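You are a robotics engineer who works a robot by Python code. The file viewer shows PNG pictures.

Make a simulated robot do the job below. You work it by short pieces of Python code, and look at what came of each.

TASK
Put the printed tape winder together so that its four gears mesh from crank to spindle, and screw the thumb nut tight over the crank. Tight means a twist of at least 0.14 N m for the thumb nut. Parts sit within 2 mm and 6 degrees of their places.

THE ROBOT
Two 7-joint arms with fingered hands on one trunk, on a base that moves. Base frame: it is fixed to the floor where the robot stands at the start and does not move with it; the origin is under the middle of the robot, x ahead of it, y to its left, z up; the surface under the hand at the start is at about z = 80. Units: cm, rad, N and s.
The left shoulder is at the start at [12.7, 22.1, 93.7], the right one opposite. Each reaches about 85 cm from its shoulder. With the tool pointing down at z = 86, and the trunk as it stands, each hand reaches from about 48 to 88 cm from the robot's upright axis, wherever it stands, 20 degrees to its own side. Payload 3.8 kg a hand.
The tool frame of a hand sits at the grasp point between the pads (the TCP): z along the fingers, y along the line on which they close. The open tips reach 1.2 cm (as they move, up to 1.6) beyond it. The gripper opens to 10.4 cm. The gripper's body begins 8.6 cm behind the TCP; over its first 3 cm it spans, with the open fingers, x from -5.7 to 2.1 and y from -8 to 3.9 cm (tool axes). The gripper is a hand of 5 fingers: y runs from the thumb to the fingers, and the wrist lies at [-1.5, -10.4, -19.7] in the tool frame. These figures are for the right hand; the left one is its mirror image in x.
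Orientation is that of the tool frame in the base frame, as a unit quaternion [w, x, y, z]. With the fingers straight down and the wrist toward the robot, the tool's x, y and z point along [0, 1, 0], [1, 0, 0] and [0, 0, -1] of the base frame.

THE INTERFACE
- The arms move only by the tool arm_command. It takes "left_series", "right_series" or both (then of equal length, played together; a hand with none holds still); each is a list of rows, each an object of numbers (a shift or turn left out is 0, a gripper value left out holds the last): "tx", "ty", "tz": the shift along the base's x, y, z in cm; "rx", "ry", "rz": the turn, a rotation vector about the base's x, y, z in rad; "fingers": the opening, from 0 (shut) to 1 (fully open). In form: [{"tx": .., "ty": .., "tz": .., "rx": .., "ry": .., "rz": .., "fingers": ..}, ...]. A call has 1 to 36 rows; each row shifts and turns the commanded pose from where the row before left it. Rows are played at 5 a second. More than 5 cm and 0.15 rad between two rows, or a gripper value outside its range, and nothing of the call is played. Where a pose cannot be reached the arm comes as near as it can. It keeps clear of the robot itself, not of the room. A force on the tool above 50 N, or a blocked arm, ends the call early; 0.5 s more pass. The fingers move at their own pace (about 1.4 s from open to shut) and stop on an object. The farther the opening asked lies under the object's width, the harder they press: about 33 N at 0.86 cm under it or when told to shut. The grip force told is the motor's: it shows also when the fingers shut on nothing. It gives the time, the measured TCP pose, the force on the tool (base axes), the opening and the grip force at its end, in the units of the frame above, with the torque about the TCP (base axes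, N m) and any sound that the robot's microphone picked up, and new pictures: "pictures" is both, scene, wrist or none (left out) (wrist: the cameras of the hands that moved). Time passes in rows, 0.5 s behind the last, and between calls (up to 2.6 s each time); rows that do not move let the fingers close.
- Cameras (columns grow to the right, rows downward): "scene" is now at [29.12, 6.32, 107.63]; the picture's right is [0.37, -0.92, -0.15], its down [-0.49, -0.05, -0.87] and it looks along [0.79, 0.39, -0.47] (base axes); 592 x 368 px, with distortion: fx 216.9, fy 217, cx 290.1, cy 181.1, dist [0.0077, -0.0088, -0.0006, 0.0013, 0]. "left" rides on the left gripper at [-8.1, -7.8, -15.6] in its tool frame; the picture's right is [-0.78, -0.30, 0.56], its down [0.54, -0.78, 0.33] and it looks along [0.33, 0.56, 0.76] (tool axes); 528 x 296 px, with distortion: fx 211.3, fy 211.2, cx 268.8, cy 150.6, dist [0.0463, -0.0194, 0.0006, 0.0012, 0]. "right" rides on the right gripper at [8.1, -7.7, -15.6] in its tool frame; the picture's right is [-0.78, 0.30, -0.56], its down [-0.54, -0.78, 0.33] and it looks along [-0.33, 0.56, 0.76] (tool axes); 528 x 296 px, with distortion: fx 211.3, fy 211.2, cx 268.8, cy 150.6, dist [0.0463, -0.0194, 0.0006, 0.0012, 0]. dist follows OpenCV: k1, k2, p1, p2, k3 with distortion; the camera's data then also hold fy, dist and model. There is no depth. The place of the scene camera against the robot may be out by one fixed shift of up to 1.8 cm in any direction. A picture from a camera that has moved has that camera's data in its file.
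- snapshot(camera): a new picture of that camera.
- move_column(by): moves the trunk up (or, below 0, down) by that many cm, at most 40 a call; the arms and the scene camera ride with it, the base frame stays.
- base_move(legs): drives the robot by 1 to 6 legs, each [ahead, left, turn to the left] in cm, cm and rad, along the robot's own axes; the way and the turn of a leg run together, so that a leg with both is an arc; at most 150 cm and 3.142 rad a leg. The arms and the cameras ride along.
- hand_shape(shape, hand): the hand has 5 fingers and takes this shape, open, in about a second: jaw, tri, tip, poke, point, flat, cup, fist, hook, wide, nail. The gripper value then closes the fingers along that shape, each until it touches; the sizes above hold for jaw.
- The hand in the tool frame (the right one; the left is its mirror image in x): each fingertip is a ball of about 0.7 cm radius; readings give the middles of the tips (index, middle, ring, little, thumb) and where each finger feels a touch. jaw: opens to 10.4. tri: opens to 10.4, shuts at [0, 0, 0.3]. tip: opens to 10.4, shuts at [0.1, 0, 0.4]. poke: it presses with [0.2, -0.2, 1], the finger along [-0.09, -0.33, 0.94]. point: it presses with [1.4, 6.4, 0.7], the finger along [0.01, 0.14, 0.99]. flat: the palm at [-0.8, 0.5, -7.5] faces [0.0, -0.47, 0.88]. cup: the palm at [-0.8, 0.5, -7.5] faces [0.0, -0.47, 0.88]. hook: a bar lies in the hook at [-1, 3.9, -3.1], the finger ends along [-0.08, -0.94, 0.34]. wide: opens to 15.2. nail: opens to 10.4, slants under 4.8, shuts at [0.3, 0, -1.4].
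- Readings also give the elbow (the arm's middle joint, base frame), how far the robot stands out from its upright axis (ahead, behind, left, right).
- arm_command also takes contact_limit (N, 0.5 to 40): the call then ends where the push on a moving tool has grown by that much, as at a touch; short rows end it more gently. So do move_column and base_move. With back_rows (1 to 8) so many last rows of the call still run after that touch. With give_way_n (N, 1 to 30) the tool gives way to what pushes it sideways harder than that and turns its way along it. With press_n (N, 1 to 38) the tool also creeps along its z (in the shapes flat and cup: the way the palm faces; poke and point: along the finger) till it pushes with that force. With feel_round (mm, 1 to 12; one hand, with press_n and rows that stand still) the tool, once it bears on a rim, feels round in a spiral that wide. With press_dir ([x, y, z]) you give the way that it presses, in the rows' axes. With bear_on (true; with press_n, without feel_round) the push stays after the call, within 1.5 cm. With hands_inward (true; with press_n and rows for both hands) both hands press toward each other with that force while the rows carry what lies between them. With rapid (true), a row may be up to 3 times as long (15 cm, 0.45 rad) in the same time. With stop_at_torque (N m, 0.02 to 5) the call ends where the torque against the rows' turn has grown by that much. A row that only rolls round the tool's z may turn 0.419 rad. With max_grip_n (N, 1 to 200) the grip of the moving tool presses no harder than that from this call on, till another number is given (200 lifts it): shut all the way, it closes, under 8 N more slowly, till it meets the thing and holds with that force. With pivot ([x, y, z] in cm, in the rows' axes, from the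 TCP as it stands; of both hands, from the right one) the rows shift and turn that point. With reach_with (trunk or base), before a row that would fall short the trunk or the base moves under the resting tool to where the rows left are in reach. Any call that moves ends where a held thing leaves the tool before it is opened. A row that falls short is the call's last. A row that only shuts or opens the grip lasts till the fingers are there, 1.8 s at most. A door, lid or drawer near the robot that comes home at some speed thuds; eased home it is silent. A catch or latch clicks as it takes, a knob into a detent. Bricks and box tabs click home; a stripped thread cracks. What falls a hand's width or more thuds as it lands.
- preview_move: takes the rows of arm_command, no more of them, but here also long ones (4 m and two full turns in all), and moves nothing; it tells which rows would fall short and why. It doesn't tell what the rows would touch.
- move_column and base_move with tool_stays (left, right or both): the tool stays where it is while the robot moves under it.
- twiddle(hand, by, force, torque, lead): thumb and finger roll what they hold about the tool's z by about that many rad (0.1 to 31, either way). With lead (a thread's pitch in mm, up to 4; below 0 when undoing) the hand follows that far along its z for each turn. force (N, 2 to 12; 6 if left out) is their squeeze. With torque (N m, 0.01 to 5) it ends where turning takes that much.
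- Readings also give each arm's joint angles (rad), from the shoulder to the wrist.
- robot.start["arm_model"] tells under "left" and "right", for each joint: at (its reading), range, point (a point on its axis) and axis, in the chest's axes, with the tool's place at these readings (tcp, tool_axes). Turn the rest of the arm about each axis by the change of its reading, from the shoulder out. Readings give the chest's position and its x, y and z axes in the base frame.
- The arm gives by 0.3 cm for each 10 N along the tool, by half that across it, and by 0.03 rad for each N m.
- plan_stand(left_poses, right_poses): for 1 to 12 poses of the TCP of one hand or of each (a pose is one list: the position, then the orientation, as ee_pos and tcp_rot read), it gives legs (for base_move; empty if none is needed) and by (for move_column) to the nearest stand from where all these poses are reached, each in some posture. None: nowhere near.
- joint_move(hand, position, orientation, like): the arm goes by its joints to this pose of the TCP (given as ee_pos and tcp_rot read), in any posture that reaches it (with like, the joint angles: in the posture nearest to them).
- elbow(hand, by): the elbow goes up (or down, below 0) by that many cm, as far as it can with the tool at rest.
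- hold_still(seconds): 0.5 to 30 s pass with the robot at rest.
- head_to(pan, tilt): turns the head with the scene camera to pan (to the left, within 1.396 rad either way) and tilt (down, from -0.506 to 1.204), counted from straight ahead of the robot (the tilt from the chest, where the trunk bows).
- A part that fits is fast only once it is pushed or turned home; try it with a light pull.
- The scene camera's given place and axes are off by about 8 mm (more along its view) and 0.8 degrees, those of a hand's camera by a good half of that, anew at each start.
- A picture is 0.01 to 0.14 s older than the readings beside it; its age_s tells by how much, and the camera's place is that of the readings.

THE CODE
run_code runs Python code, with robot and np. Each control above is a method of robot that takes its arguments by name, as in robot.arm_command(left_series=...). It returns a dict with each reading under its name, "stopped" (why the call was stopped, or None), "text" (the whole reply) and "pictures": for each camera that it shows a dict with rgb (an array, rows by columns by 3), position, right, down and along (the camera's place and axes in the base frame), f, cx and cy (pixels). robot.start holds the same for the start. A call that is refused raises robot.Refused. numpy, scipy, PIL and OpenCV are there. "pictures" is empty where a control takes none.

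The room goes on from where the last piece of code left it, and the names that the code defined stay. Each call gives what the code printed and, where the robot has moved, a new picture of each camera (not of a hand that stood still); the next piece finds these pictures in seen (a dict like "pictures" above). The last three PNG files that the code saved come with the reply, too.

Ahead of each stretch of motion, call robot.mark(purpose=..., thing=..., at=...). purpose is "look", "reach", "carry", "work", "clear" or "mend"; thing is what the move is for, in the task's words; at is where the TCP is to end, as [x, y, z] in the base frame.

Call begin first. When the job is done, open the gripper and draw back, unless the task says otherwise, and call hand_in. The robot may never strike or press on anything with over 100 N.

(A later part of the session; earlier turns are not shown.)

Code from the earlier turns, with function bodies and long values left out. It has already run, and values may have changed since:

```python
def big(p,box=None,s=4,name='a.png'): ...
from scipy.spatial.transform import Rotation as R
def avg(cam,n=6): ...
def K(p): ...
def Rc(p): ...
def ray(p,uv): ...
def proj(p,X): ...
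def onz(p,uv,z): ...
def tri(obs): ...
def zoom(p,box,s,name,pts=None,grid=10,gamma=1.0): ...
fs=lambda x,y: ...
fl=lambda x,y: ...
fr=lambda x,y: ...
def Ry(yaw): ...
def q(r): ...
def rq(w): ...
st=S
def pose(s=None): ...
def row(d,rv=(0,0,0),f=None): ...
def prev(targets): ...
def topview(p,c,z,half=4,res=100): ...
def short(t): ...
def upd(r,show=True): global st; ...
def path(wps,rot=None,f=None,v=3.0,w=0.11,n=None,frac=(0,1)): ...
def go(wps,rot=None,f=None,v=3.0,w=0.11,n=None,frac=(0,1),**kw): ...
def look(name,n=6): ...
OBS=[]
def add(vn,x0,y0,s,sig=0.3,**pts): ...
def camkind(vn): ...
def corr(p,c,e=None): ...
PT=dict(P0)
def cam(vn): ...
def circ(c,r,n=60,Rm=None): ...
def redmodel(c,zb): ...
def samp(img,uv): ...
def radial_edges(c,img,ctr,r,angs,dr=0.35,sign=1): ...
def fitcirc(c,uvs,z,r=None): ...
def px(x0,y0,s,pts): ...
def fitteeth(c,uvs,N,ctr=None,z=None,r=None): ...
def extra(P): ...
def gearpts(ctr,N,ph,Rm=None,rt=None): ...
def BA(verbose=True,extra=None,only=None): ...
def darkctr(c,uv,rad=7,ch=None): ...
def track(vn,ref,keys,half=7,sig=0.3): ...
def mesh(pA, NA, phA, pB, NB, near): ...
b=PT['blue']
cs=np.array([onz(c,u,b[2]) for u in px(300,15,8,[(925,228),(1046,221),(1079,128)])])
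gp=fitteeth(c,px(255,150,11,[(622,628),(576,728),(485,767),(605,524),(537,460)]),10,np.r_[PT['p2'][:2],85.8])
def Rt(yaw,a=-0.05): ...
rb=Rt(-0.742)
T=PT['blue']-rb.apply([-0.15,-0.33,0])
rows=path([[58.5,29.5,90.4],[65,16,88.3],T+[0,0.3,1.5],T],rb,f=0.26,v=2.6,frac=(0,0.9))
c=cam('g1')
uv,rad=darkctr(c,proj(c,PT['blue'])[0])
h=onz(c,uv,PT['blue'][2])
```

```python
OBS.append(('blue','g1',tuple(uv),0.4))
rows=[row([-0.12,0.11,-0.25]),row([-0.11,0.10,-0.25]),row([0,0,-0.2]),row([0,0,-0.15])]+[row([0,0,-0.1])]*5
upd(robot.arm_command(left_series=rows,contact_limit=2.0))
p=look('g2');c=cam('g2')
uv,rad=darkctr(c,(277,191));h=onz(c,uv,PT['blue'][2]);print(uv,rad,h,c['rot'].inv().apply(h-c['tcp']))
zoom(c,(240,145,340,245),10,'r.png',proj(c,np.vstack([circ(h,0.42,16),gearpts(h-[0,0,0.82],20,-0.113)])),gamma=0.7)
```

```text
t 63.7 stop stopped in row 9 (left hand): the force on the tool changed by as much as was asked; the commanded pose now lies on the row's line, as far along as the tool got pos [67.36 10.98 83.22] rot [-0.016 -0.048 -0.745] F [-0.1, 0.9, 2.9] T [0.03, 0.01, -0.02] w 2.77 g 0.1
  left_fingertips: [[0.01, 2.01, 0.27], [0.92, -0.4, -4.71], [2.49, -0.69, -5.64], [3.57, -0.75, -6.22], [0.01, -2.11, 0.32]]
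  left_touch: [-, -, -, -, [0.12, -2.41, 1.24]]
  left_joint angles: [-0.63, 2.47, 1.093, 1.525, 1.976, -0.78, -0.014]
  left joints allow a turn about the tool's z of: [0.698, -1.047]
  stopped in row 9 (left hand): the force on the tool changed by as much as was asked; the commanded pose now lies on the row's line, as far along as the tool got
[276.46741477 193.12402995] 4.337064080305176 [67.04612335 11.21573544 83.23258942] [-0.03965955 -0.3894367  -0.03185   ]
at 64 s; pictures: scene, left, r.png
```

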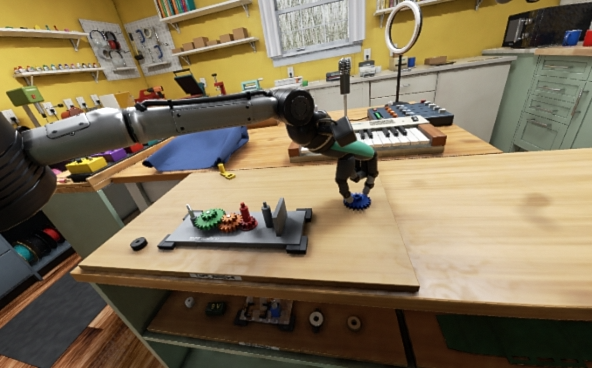

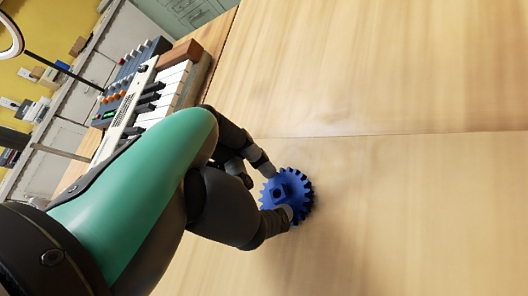

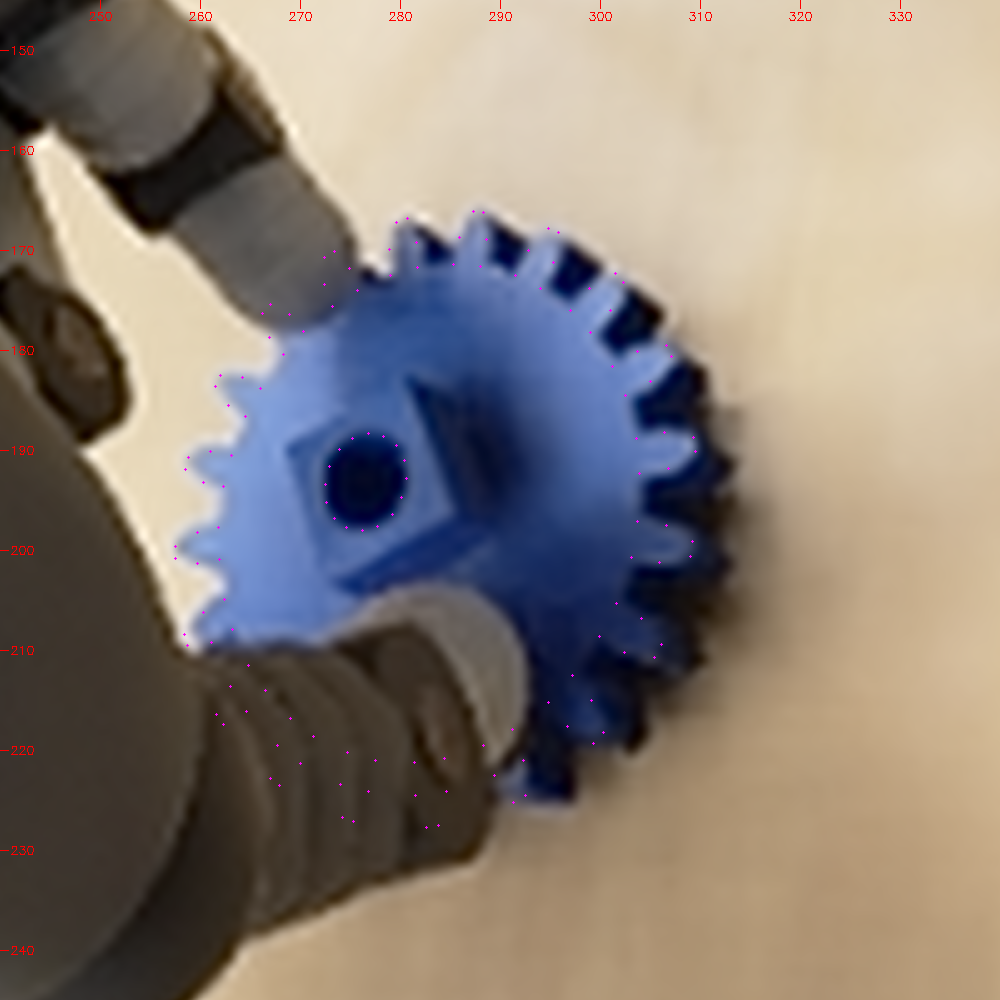

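```python
upd(robot.arm_command(left_series=[row([0,0,0],f=0.0),row([0,0,0]),row([0,0,0])],max_grip_n=10,press_n=2.5))
p=look('g3');c=cam('g3')
uv,rad=darkctr(c,(276,191));h=onz(c,uv,PT['blue'][2]);print(uv,rad,h,c['rot'].inv().apply(h-c['tcp']))
zoom(c,(240,145,340,245),10,'r.png',proj(c,np.vstack([circ(h,0.42,16),gearpts(h-[0,0,0.82],20,-0.113)])),gamma=0.7)
```

```text
t 65.4 stop None pos [67.38 11.03 83.19] rot [-0.017 -0.052 -0.745] F [-0.1, 1.2, 3.9] T [0.0, -0.01, 0.0] w 1.21 g 10.1
  left_mean force: [0.02, 0.16, 2.06]
  left_fingertips: [[-0.1, 1.09, 0.35], [0.9, -0.31, -5.5], [2.44, -0.56, -6.29], [3.69, -0.72, -6.8], [-0.02, -1.17, 0.21]]
  left_touch: [[-0.06, 0.7, 0.58], -, -, -, [0.01, -0.69, 0.39]]
  left_joint angles: [-0.63, 2.466, 1.093, 1.525, 1.976, -0.777, -0.016]
  left joints allow a turn about the tool's z of: [0.698, -1.047]
[276.3627605  190.17875077] 4.178789467341456 [67.06615459 11.13940223 83.23258942] [-0.13213269 -0.30218196 -0.05923397]
at 65 s; pictures: scene, left, r.png
```

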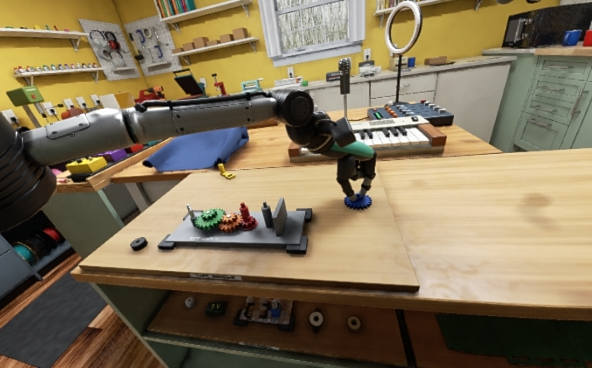

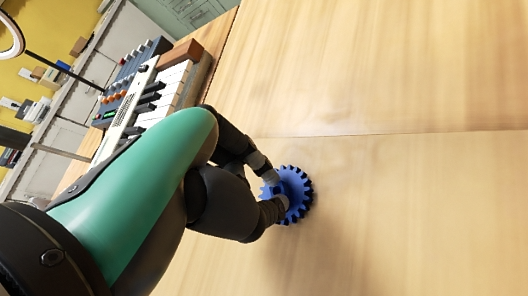

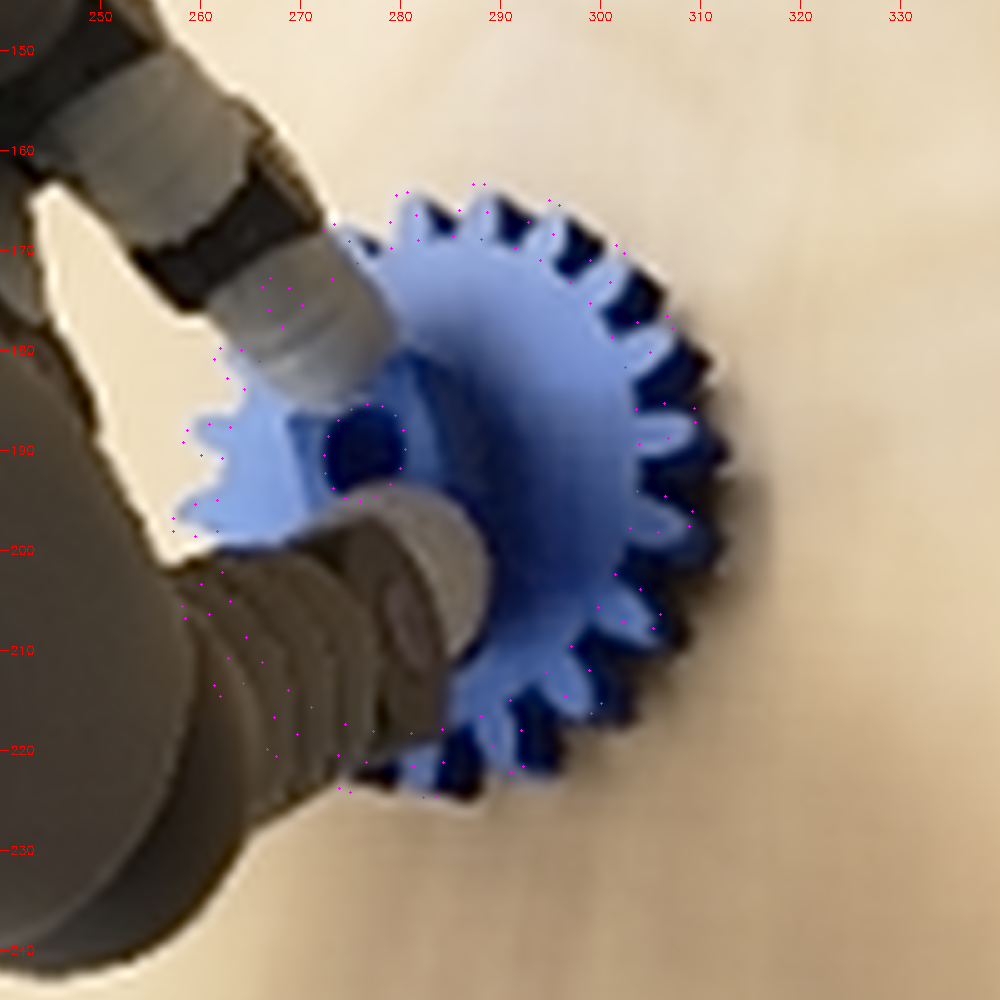

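```python
robot.mark(purpose='mend',thing='blue crank gear',at=[67.4,11.0,83.0])
upd(robot.arm_command(left_series=[row([0,0,0],f=0.16)]+[row([0,0,0])]*4+[row([0,0,0],f=0.0),row([0,0,0]),row([0,0,0])],max_grip_n=10,press_n=4.5))
p=look('g4');c=cam('g4')
uv,rad=darkctr(c,(276,190));h=onz(c,uv,PT['blue'][2]);print(uv,rad,h,c['rot'].inv().apply(h-c['tcp']))
zoom(c,(240,145,340,245),10,'r.png',proj(c,np.vstack([circ(h,0.42,16),gearpts(h-[0,0,0.82],20,-0.113)])),gamma=0.7)
```

```text
t 67.8 stop None pos [67.38 11.06 83.32] rot [-0.014 -0.049 -0.743] F [-0.2, 0.8, 5.1] T [0.02, 0.03, -0.01] w 1.24 g 9.8
  left_mean force: [0.23, 0.1, 3.27]
  left_fingertips: [[-0.1, 1.09, 0.35], [0.81, -0.33, -5.44], [2.46, -0.8, -6.23], [3.62, -0.76, -6.82], [-0.02, -1.17, 0.21]]
  left_touch: [[-0.11, 0.65, 0.35], -, -, -, [-0.16, -0.91, 0.5]]
  left_joint angles: [-0.63, 2.468, 1.091, 1.527, 1.974, -0.777, -0.014]
  left joints allow a turn about the tool's z of: [0.698, -1.047]
[275.88488038 190.25562524] 4.224363620023585 [67.08599853 10.97587733 83.23258942] [-0.26117886 -0.16377487  0.07821439]
at 68 s; pictures: scene, r.png
```

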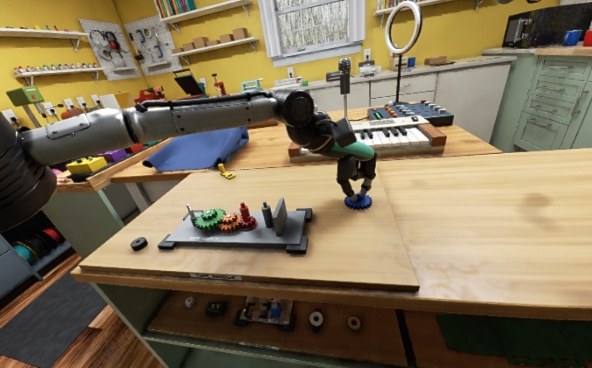

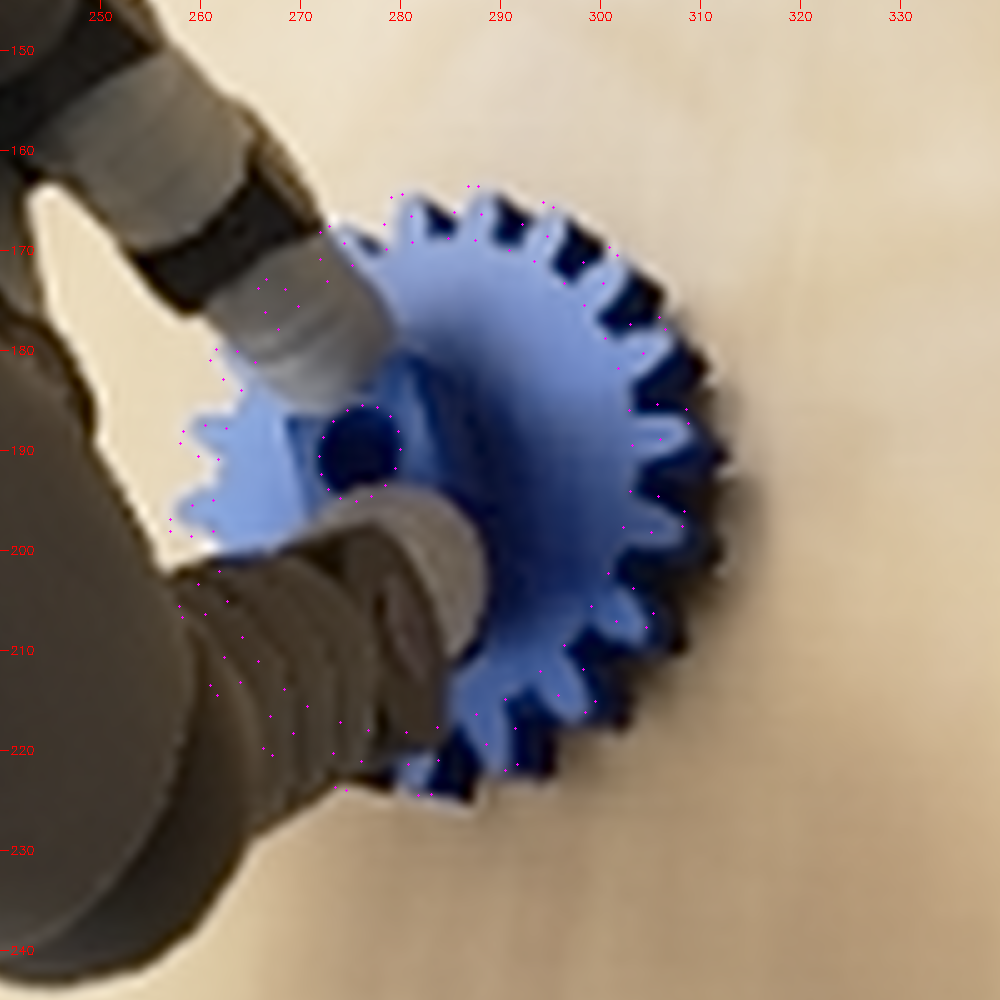

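```python
hold=np.array([-0.19,-0.25,-0.02])
rb=Rt(0.103)
T=PT['p1']-rb.apply(hold);T[2]=90.1;print(T)
robot.mark(purpose='carry',thing='blue crank gear',at=[T[0],T[1],86.5])
rows=[row([0,0,0.25]),row([0,0,0.45])]
sv=st;st=dict(st);st['left_ee_pos']=list(np.array(sv['left_ee_pos'])+[0,0,0.7])
rows+=path([[67.2,11.5,85.8],[64.5,19,90.2],[57.5,34,91.6],T+[0.4,-0.6,1.1],T],rb,v=2.3,frac=(0.05,0.9));st=sv
print(len(rows),short(robot.preview_move(left_series=rows)['text']))
upd(robot.arm_command(left_series=rows))
p=look('h1');c=cam('h1')
uv,rad=darkctr(c,(275.9,190.3));print(uv,rad)
hh=onz(c,uv,c['tcp'][2]+0.0)
zoom(c,(235,130,365,250),9,'l.png',proj(c,np.vstack([circ(hh,0.42,16),gearpts(hh-[0,0,0.82],20,0.105),circ(PT['p2'],0.3,12),circ(PT['p3'],0.3,12)])))
```

```text
[52.89812688 40.65047965 90.1       ]
24 every row is in reach
t 69.2 stop stopped in row 5 (left hand): the held thing left the tool; the commanded pose is now the measured one pos [67.36 11.11 84.19] rot [-0.016 -0.048 -0.745] F [-0.3, -0.3, -0.6] T [-0.03, -0.01, -0.02] w 1.02 g 10.3
  left_fingertips: [[-0.25, 0.41, 0.23], [0.83, -0.31, -5.82], [2.54, -0.47, -6.48], [3.76, -0.67, -6.96], [-0.1, -0.56, -0.03]]
  left_joint angles: [-0.616, 2.468, 1.1, 1.518, 1.988, -0.799, -0.021]
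  left joints allow a turn about the tool's z of: [0.698, -1.047]
  stopped in row 5 (left hand): the held thing left the tool; the commanded pose is now the measured one
[283.3804448  189.31186823] 4.729822056732636
at 69 s; pictures: scene, left, l.png
```

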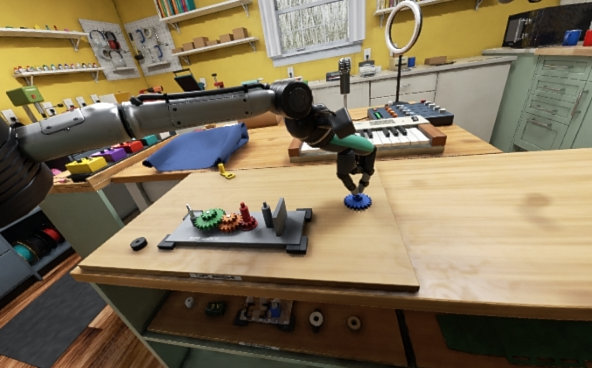

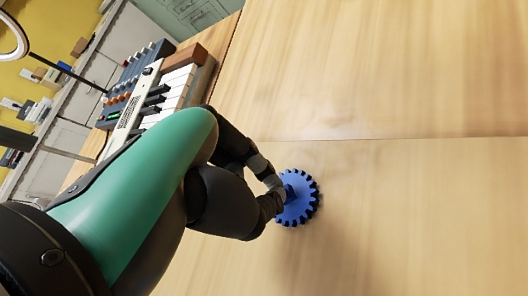

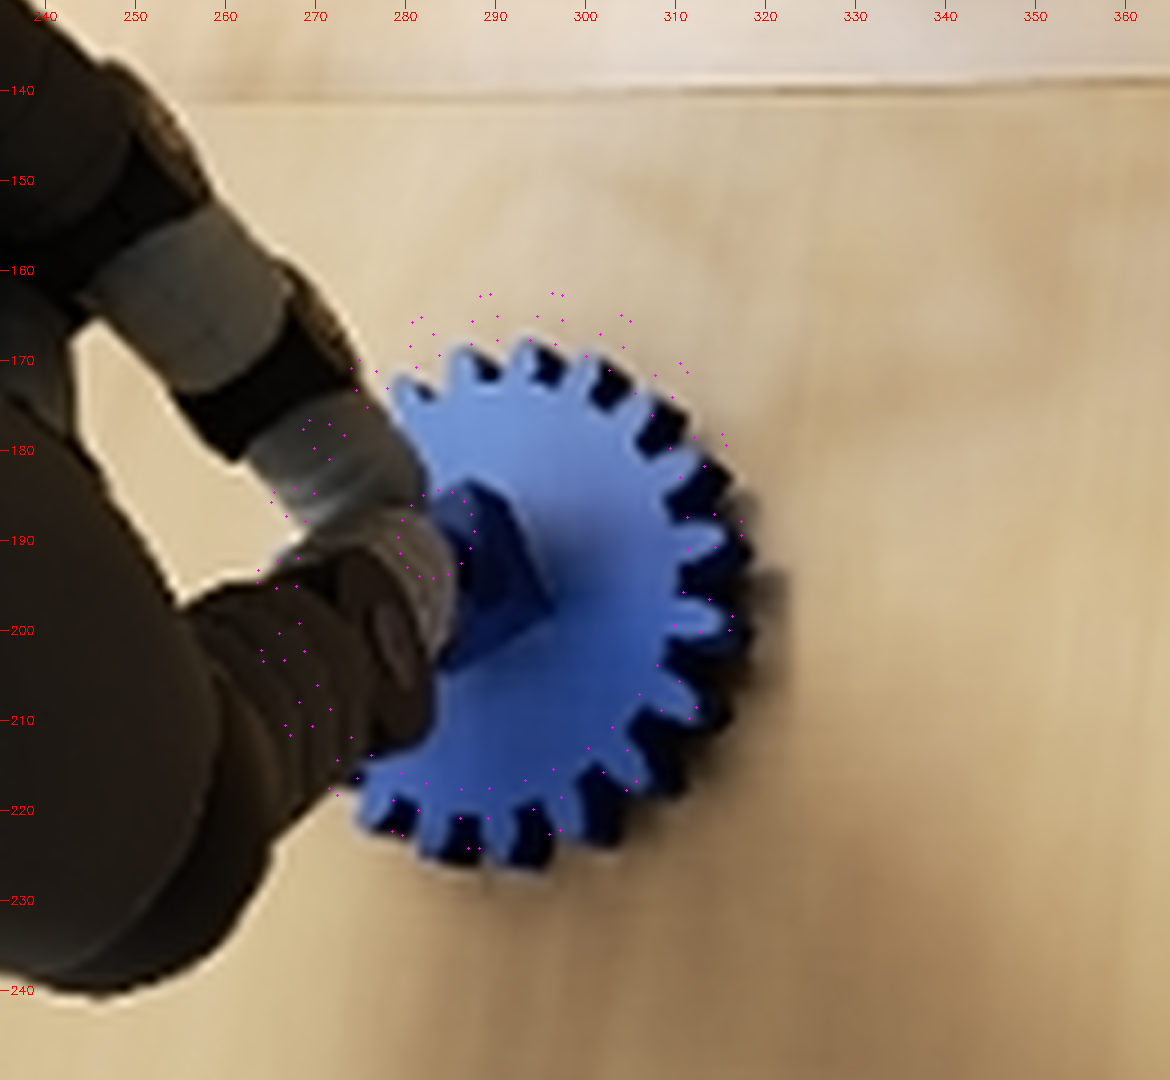

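```python
robot.mark(purpose='mend',thing='blue crank gear',at=[67.3,11.1,82.5])
upd(robot.hand_shape(shape='nail',hand='left'))
p,r=pose();rv=(Ry(-0.742)*r.inv()).as_rotvec()
upd(robot.arm_command(left_series=[row([0,0,0],rv/2,f=0.24),row([0,0,0],rv/2,f=0.24),row([0,0,0],f=0.25)][:2]+[row([0,0,0])]*3))
p=look('h2');c=cam('h2')
uv,rad=darkctr(c,proj(c,[67.05,11.15,83.23])[0]);h=onz(c,uv,PT['blue'][2]);print(uv,rad,h,c['rot'].inv().apply(h-c['tcp']))
zoom(c,(225,135,335,245),10,'r.png',proj(c,np.vstack([circ(h,0.42,16),gearpts(h-[0,0,0.82],20,-0.113)])),gamma=0.7)
s=avg('scene');zoom(s,(325,160,390,220),16,'s.png',gamma=0.7)
```

```text
t 70.2 stop None pos [67.33 11.12 84.2 ] rot [-0.017 -0.049 -0.743] F [-0.7, 0.7, -0.4] T [0.02, -0.03, 0.0] w 9.55 g 0.0
  left_fingertips: [[-0.02, 5.64, 0.25], [0.86, -0.38, -4.64], [2.49, -0.71, -5.6], [3.69, -0.8, -6.2], [-0.09, -5.65, 0.18]]
  left_joint angles: [-0.616, 2.468, 1.1, 1.518, 1.988, -0.799, -0.021]
t 71.8 stop None pos [67.27 11.04 84.38] rot [ 0.     0.    -0.746] F [0.0, 0.3, -0.2] T [-0.04, 0.0, -0.03] w 2.74 g 5.3
  left_mean force: [0.24, -0.22, -0.22]
  left_fingertips: [[-0.16, 1.99, -1.3], [0.86, -0.38, -4.64], [2.52, -0.68, -5.45], [3.61, -0.76, -6.23], [-0.16, -2.36, -1.56]]
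  left_joint angles: [-0.618, 2.503, 1.103, 1.477, 2.011, -0.853, -0.031]
  left joints allow a turn about the tool's z of: [0.524, -1.047]
[282.29879141 193.00937276] 4.2764351602302 [67.02958339 10.98385463 83.23258942] [-0.20433918 -0.13855667  1.14741058]
at 72 s; pictures: scene, left, r.png, s.png
```

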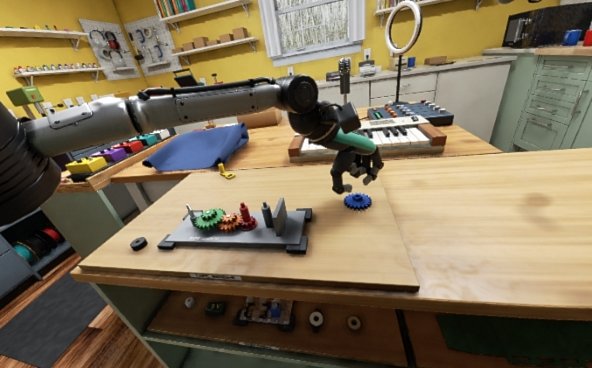

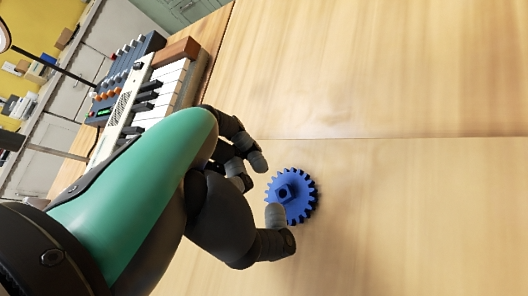

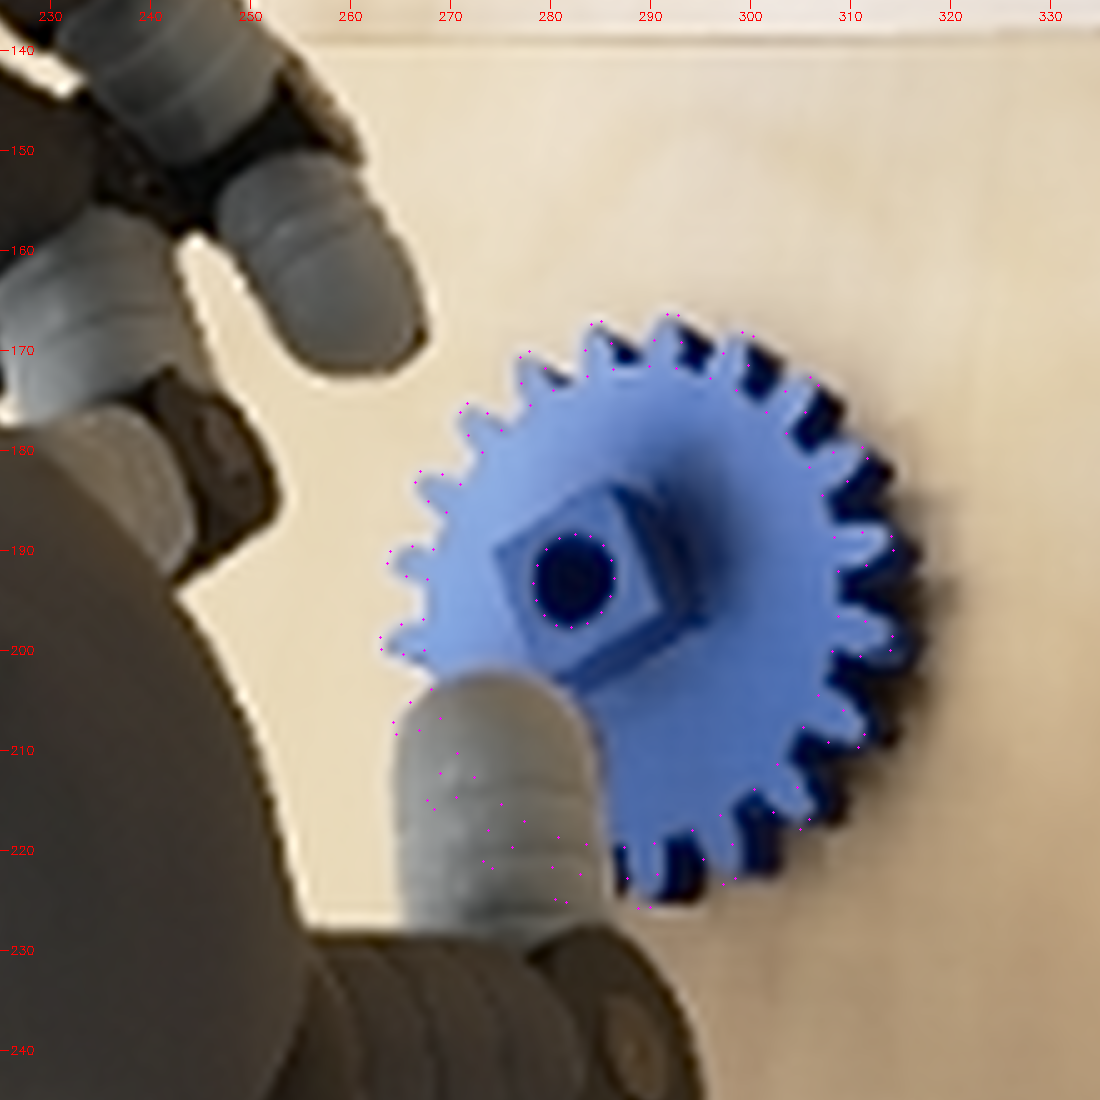

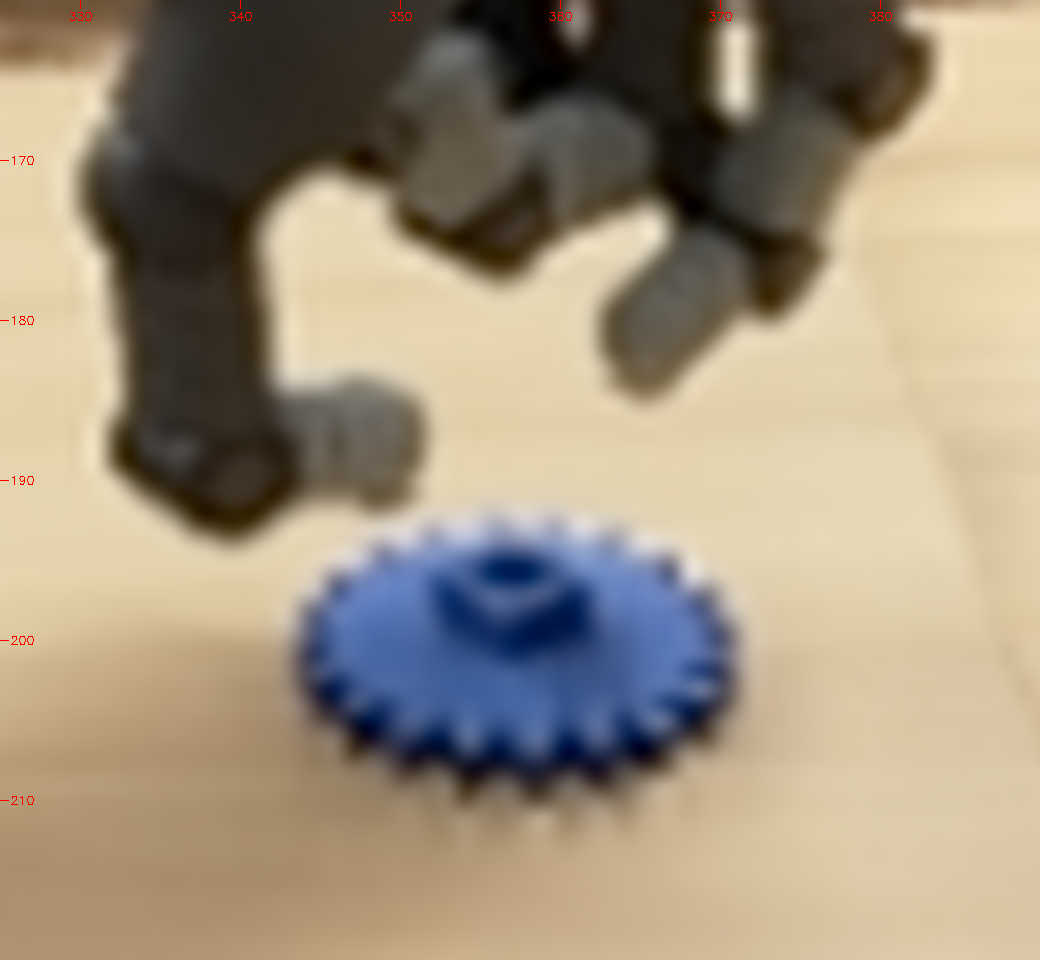

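```python
OBS.append(('blue','g2',(276.47,193.12),0.4))
def extra2(P): return np.r_[extra(P),(P['blue'][2]-82.78)/0.1]
BA(extra=extra2,only=['g1','g2','p1','p2','p3','p4','blue','green','cFR','nut','crankhole','knob','red4'])
c=cam('h2');h=onz(c,uv,PT['blue'][2]);print(h,c['rot'].inv().apply(h-c['tcp']))
for vn,u in (('g4',(275.88,190.26)),('c3',(275.64,190.69)),('e2',(275.57,191.27))):
    c=cam(vn);hh=onz(c,u,PT['blue' if vn=='g4' else 'green'][2]);print(vn,c['rot'].inv().apply(hh-c['tcp']).round(2),c['tips'][[0,4]].mean(0))
c=cam('h2');print(proj(c,c['tcp']+c['rot'].apply(c['tips'][[0,4]])))
```

```text
cost 69.9 295 L [-0.261   0.2427  0.8631 -0.001   0.0038 -0.0024]
g1 [ 0.0079 -0.0225  0.0045 -0.     -0.      0.    ]
g2 [ 0.0083 -0.0167  0.0058 -0.     -0.     -0.    ]
blue [67.35 11.19 82.85] maxerr 0.1
cFR [52.75 18.42 82.3 ] maxerr 0.7
crankhole [74.75 48.33 82.  ] maxerr 0.2
green [70.07 21.42 82.99] maxerr 0.3
knob [76.3  52.21 84.62] maxerr 0.8
nut [46.09 49.68 82.47] maxerr 0.0
p1 [52.82 40.63 87.47] maxerr 0.5
p2 [53.58 36.91 85.63] maxerr 0.5
p3 [54.37 32.97 84.74] maxerr 0.8
p4 [55.08 29.48 84.35] maxerr 0.2
red4 [55.08 29.49 87.51] maxerr 0.5
[67.29450471 10.99444039 82.84516249] [-0.01685151  0.04890997  1.53483751]
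g4 [-0.07  0.03  0.48] [-0.06 -0.04  0.28]
c3 [-0.06 -0.09  0.34] [-0.03  -0.205  0.355]
e2 [0.07 0.02 0.36] [ 0.02 -0.13  0.42]
[[258.9959937  165.87377239]
 [272.86951666 213.92083124]]
at 72 s; pictures: none, as the robot has not moved
```

```python
robot.mark(purpose='reach',thing='blue crank gear',at=[67.52,11.06,81.5])
rows=[row([0.12,0.01,-0.45]),row([0.12,0.01,-0.5]),row([0,0,-0.5]),row([0,0,-0.5]),row([0,0,-0.35])]+[row([0,0,-0.18])]*6
upd(robot.arm_command(left_series=rows,contact_limit=2.5))
p=look('h3');c=cam('h3')
uv,rad=darkctr(c,proj(c,h)[0]);h=onz(c,uv,PT['blue'][2]);print(uv,rad,h,c['rot'].inv().apply(h-c['tcp']))
zoom(c,(225,135,335,245),10,'r.png',proj(c,np.vstack([circ(h,0.42,16),gearpts(h-[0,0,0.82],20,-0.113)])),gamma=0.7)
```

```text
t 74.6 stop stopped in row 11 (left hand): the force on the tool changed by as much as was asked; the commanded pose now lies on the row's line, as far along as the tool got pos [67.55 11.17 81.37] rot [-0.001 -0.001 -0.746] F [-0.1, -0.1, 1.0] T [-0.02, -0.04, -0.03] w 2.49 g 0.1
  left_fingertips: [[-0.32, 1.9, -1.39], [0.86, -0.38, -4.64], [2.52, -0.68, -5.45], [3.61, -0.76, -6.23], [-0.13, -2.02, -1.45]]
  left_touch: [[-0.71, 1.5, -0.66], -, -, -, -]
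  left_joint angles: [-0.658, 2.501, 1.077, 1.489, 1.984, -0.794, -0.028]
  left joints allow a turn about the tool's z of: [0.698, -1.047]
  stopped in row 11 (left hand): the force on the tool changed by as much as was asked; the commanded pose now lies on the row's line, as far along as the tool got
[266.01103797 186.33887647] 4.644401832413238 [67.34579054 10.97918528 82.84516249] [-0.27990772 -0.017898   -1.47497372]
at 75 s; pictures: scene, left, r.png
```

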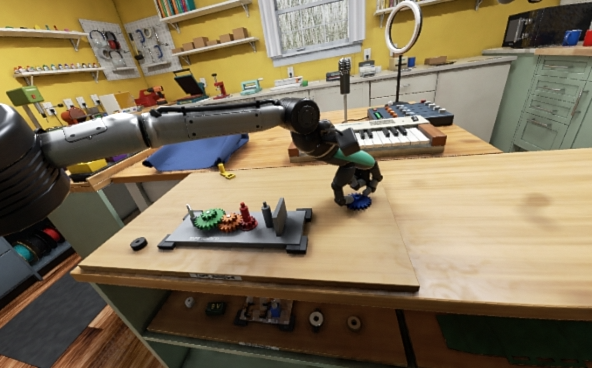

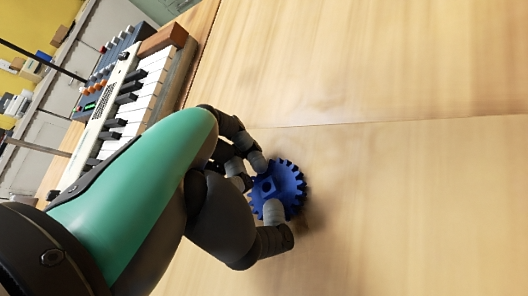

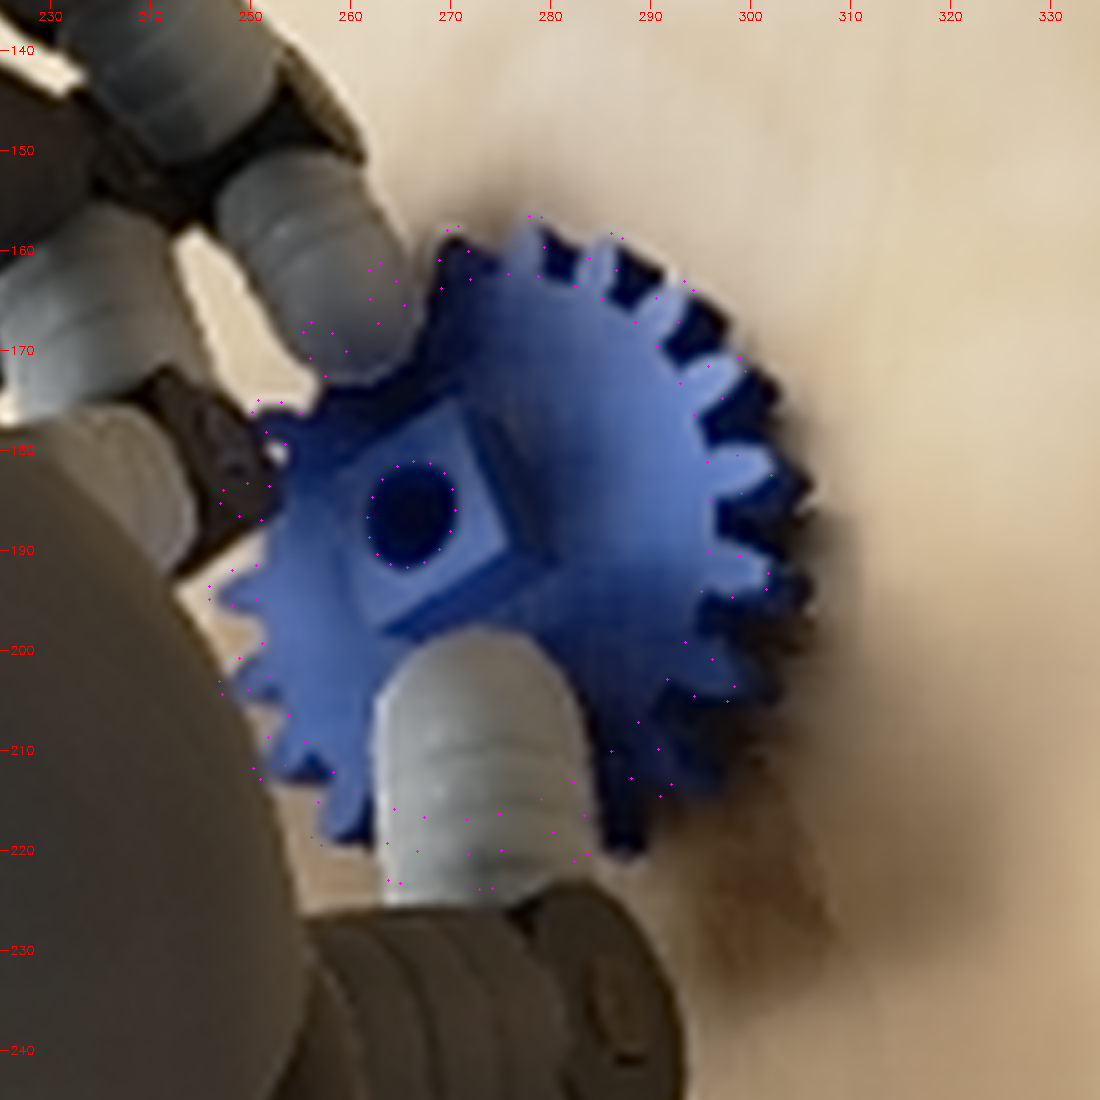

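```python
upd(robot.arm_command(left_series=[row([0,0,0],f=0.0),row([0,0,0])],max_grip_n=5,press_n=3))
p=look('h4');c=cam('h4')
uv,rad=darkctr(c,(266,186));h=onz(c,uv,PT['blue'][2]);print(uv,rad,h,c['rot'].inv().apply(h-c['tcp']))
zoom(c,(225,135,335,245),10,'r.png',proj(c,np.vstack([circ(h,0.42,16),gearpts(h-[0,0,0.82],20,-0.113)])),gamma=0.7)
```

```text
t 75.9 stop None pos [67.54 11.14 81.32] rot [-0.001 -0.001 -0.746] F [-1.0, 0.4, 3.8] T [-0.03, 0.03, 0.0] w 1.15 g 5.4
  left_mean force: [-0.14, -0.77, 2.48]
  left_fingertips: [[-0.39, 0.72, -1.36], [0.86, -0.38, -4.64], [2.49, -0.64, -5.6], [3.61, -0.76, -6.23], [-0.17, -1.91, -1.47]]
  left_touch: [[-0.48, 0.61, -0.98], -, -, -, [-0.15, -1.49, -1.23]]
  left_joint angles: [-0.658, 2.499, 1.075, 1.492, 1.984, -0.794, -0.028]
  left joints allow a turn about the tool's z of: [0.698, -1.047]
[267.79151135 190.25239077] 4.7513297043239415 [66.90094787 11.34878501 82.84516249] [-0.28132392 -0.6083697  -1.52605458]
at 76 s; pictures: scene, left, r.png
```

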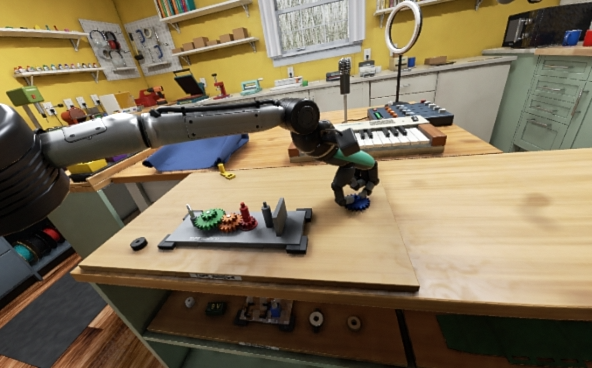

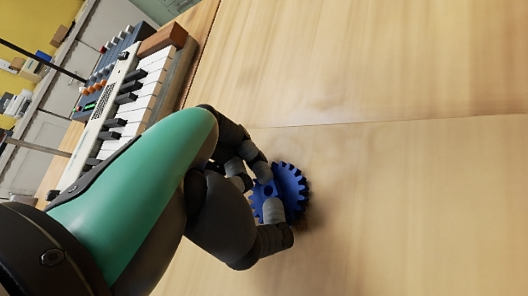

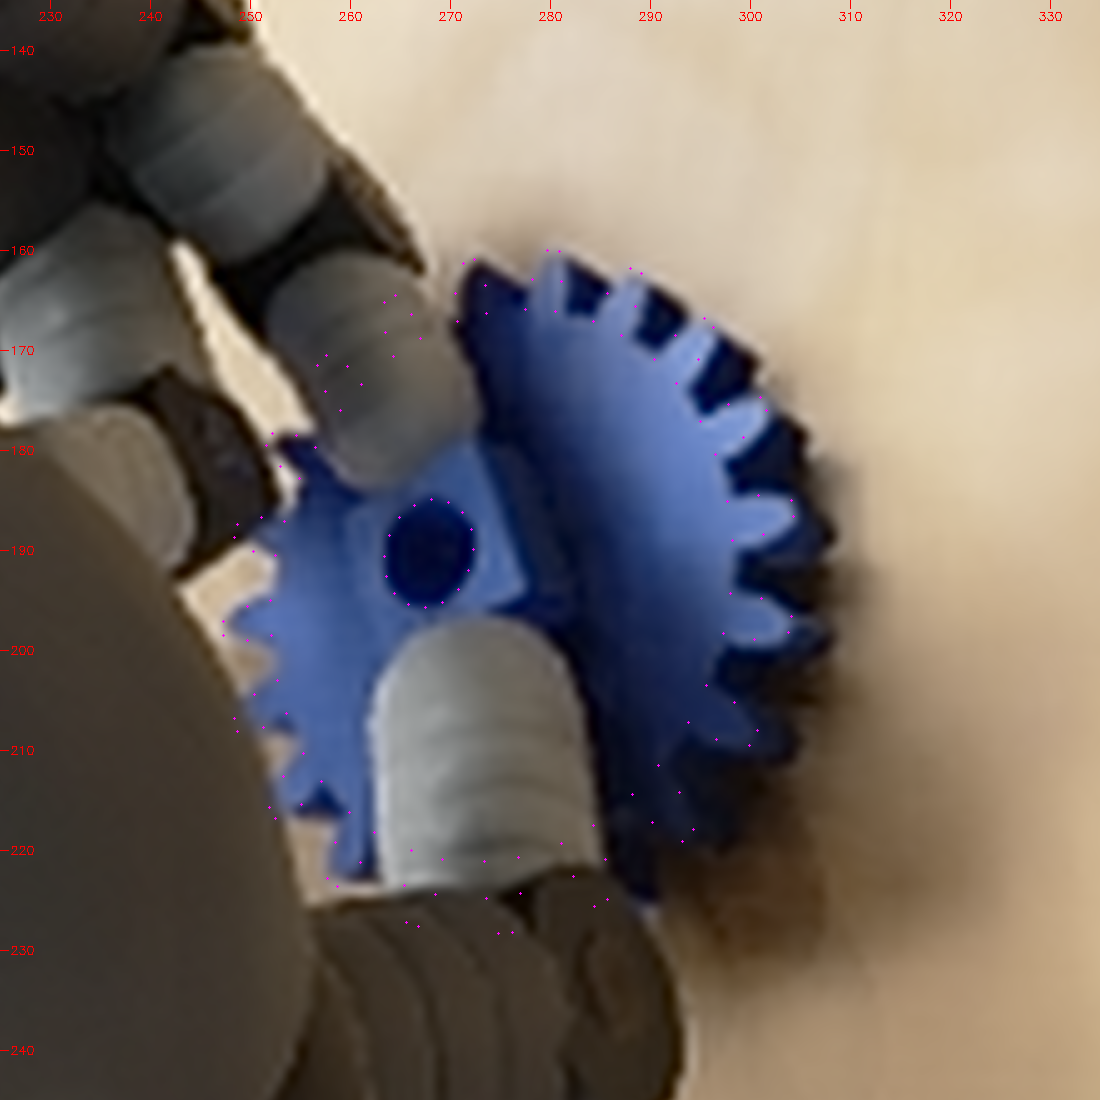

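```python
robot.mark(purpose='carry',thing='blue crank gear',at=[53.2,40.9,84.6])
upd(robot.arm_command(left_series=[row([0,0,0.8]),row([0,0,0.8])]))
p=look('h5');c=cam('h5')
uv,rad=darkctr(c,(267.5,189.5));h=onz(c,uv,c['tcp'][2]+1.5);hold=c['rot'].inv().apply(h-c['tcp']);print(uv,rad,h,hold)
zoom(c,(225,135,335,245),10,'r.png',proj(c,np.vstack([circ(h,0.42,16),gearpts(h-[0,0,0.82],20,-0.113)])),gamma=0.7)
s=avg('scene');zoom(s,(325,160,390,220),16,'s.png',gamma=0.7)
```

```text
t 76.8 stop None pos [67.54 11.13 82.67] rot [ 0.    -0.003 -0.746] F [1.5, 0.2, -0.5] T [0.03, -0.02, 0.02] w 0.98 g 4.9
  left_fingertips: [[-0.45, 0.8, -1.43], [0.79, -0.39, -5.57], [2.52, -0.6, -6.19], [3.61, -0.77, -6.79], [-0.23, -1.69, -1.51]]
  left_touch: [[-0.15, 0.27, -1.1], -, -, -, [-0.14, -1.08, -1.22]]
  left_joint angles: [-0.639, 2.503, 1.089, 1.478, 2.002, -0.824, -0.037]
  left joints allow a turn about the tool's z of: [0.524, -1.047]
[266.48200108 187.73310627] 5.171363846357171 [67.38863246 11.20461153 84.17      ] [-0.04631515 -0.15787604 -1.50046962]
at 77 s; pictures: scene, left, r.png, s.png
```

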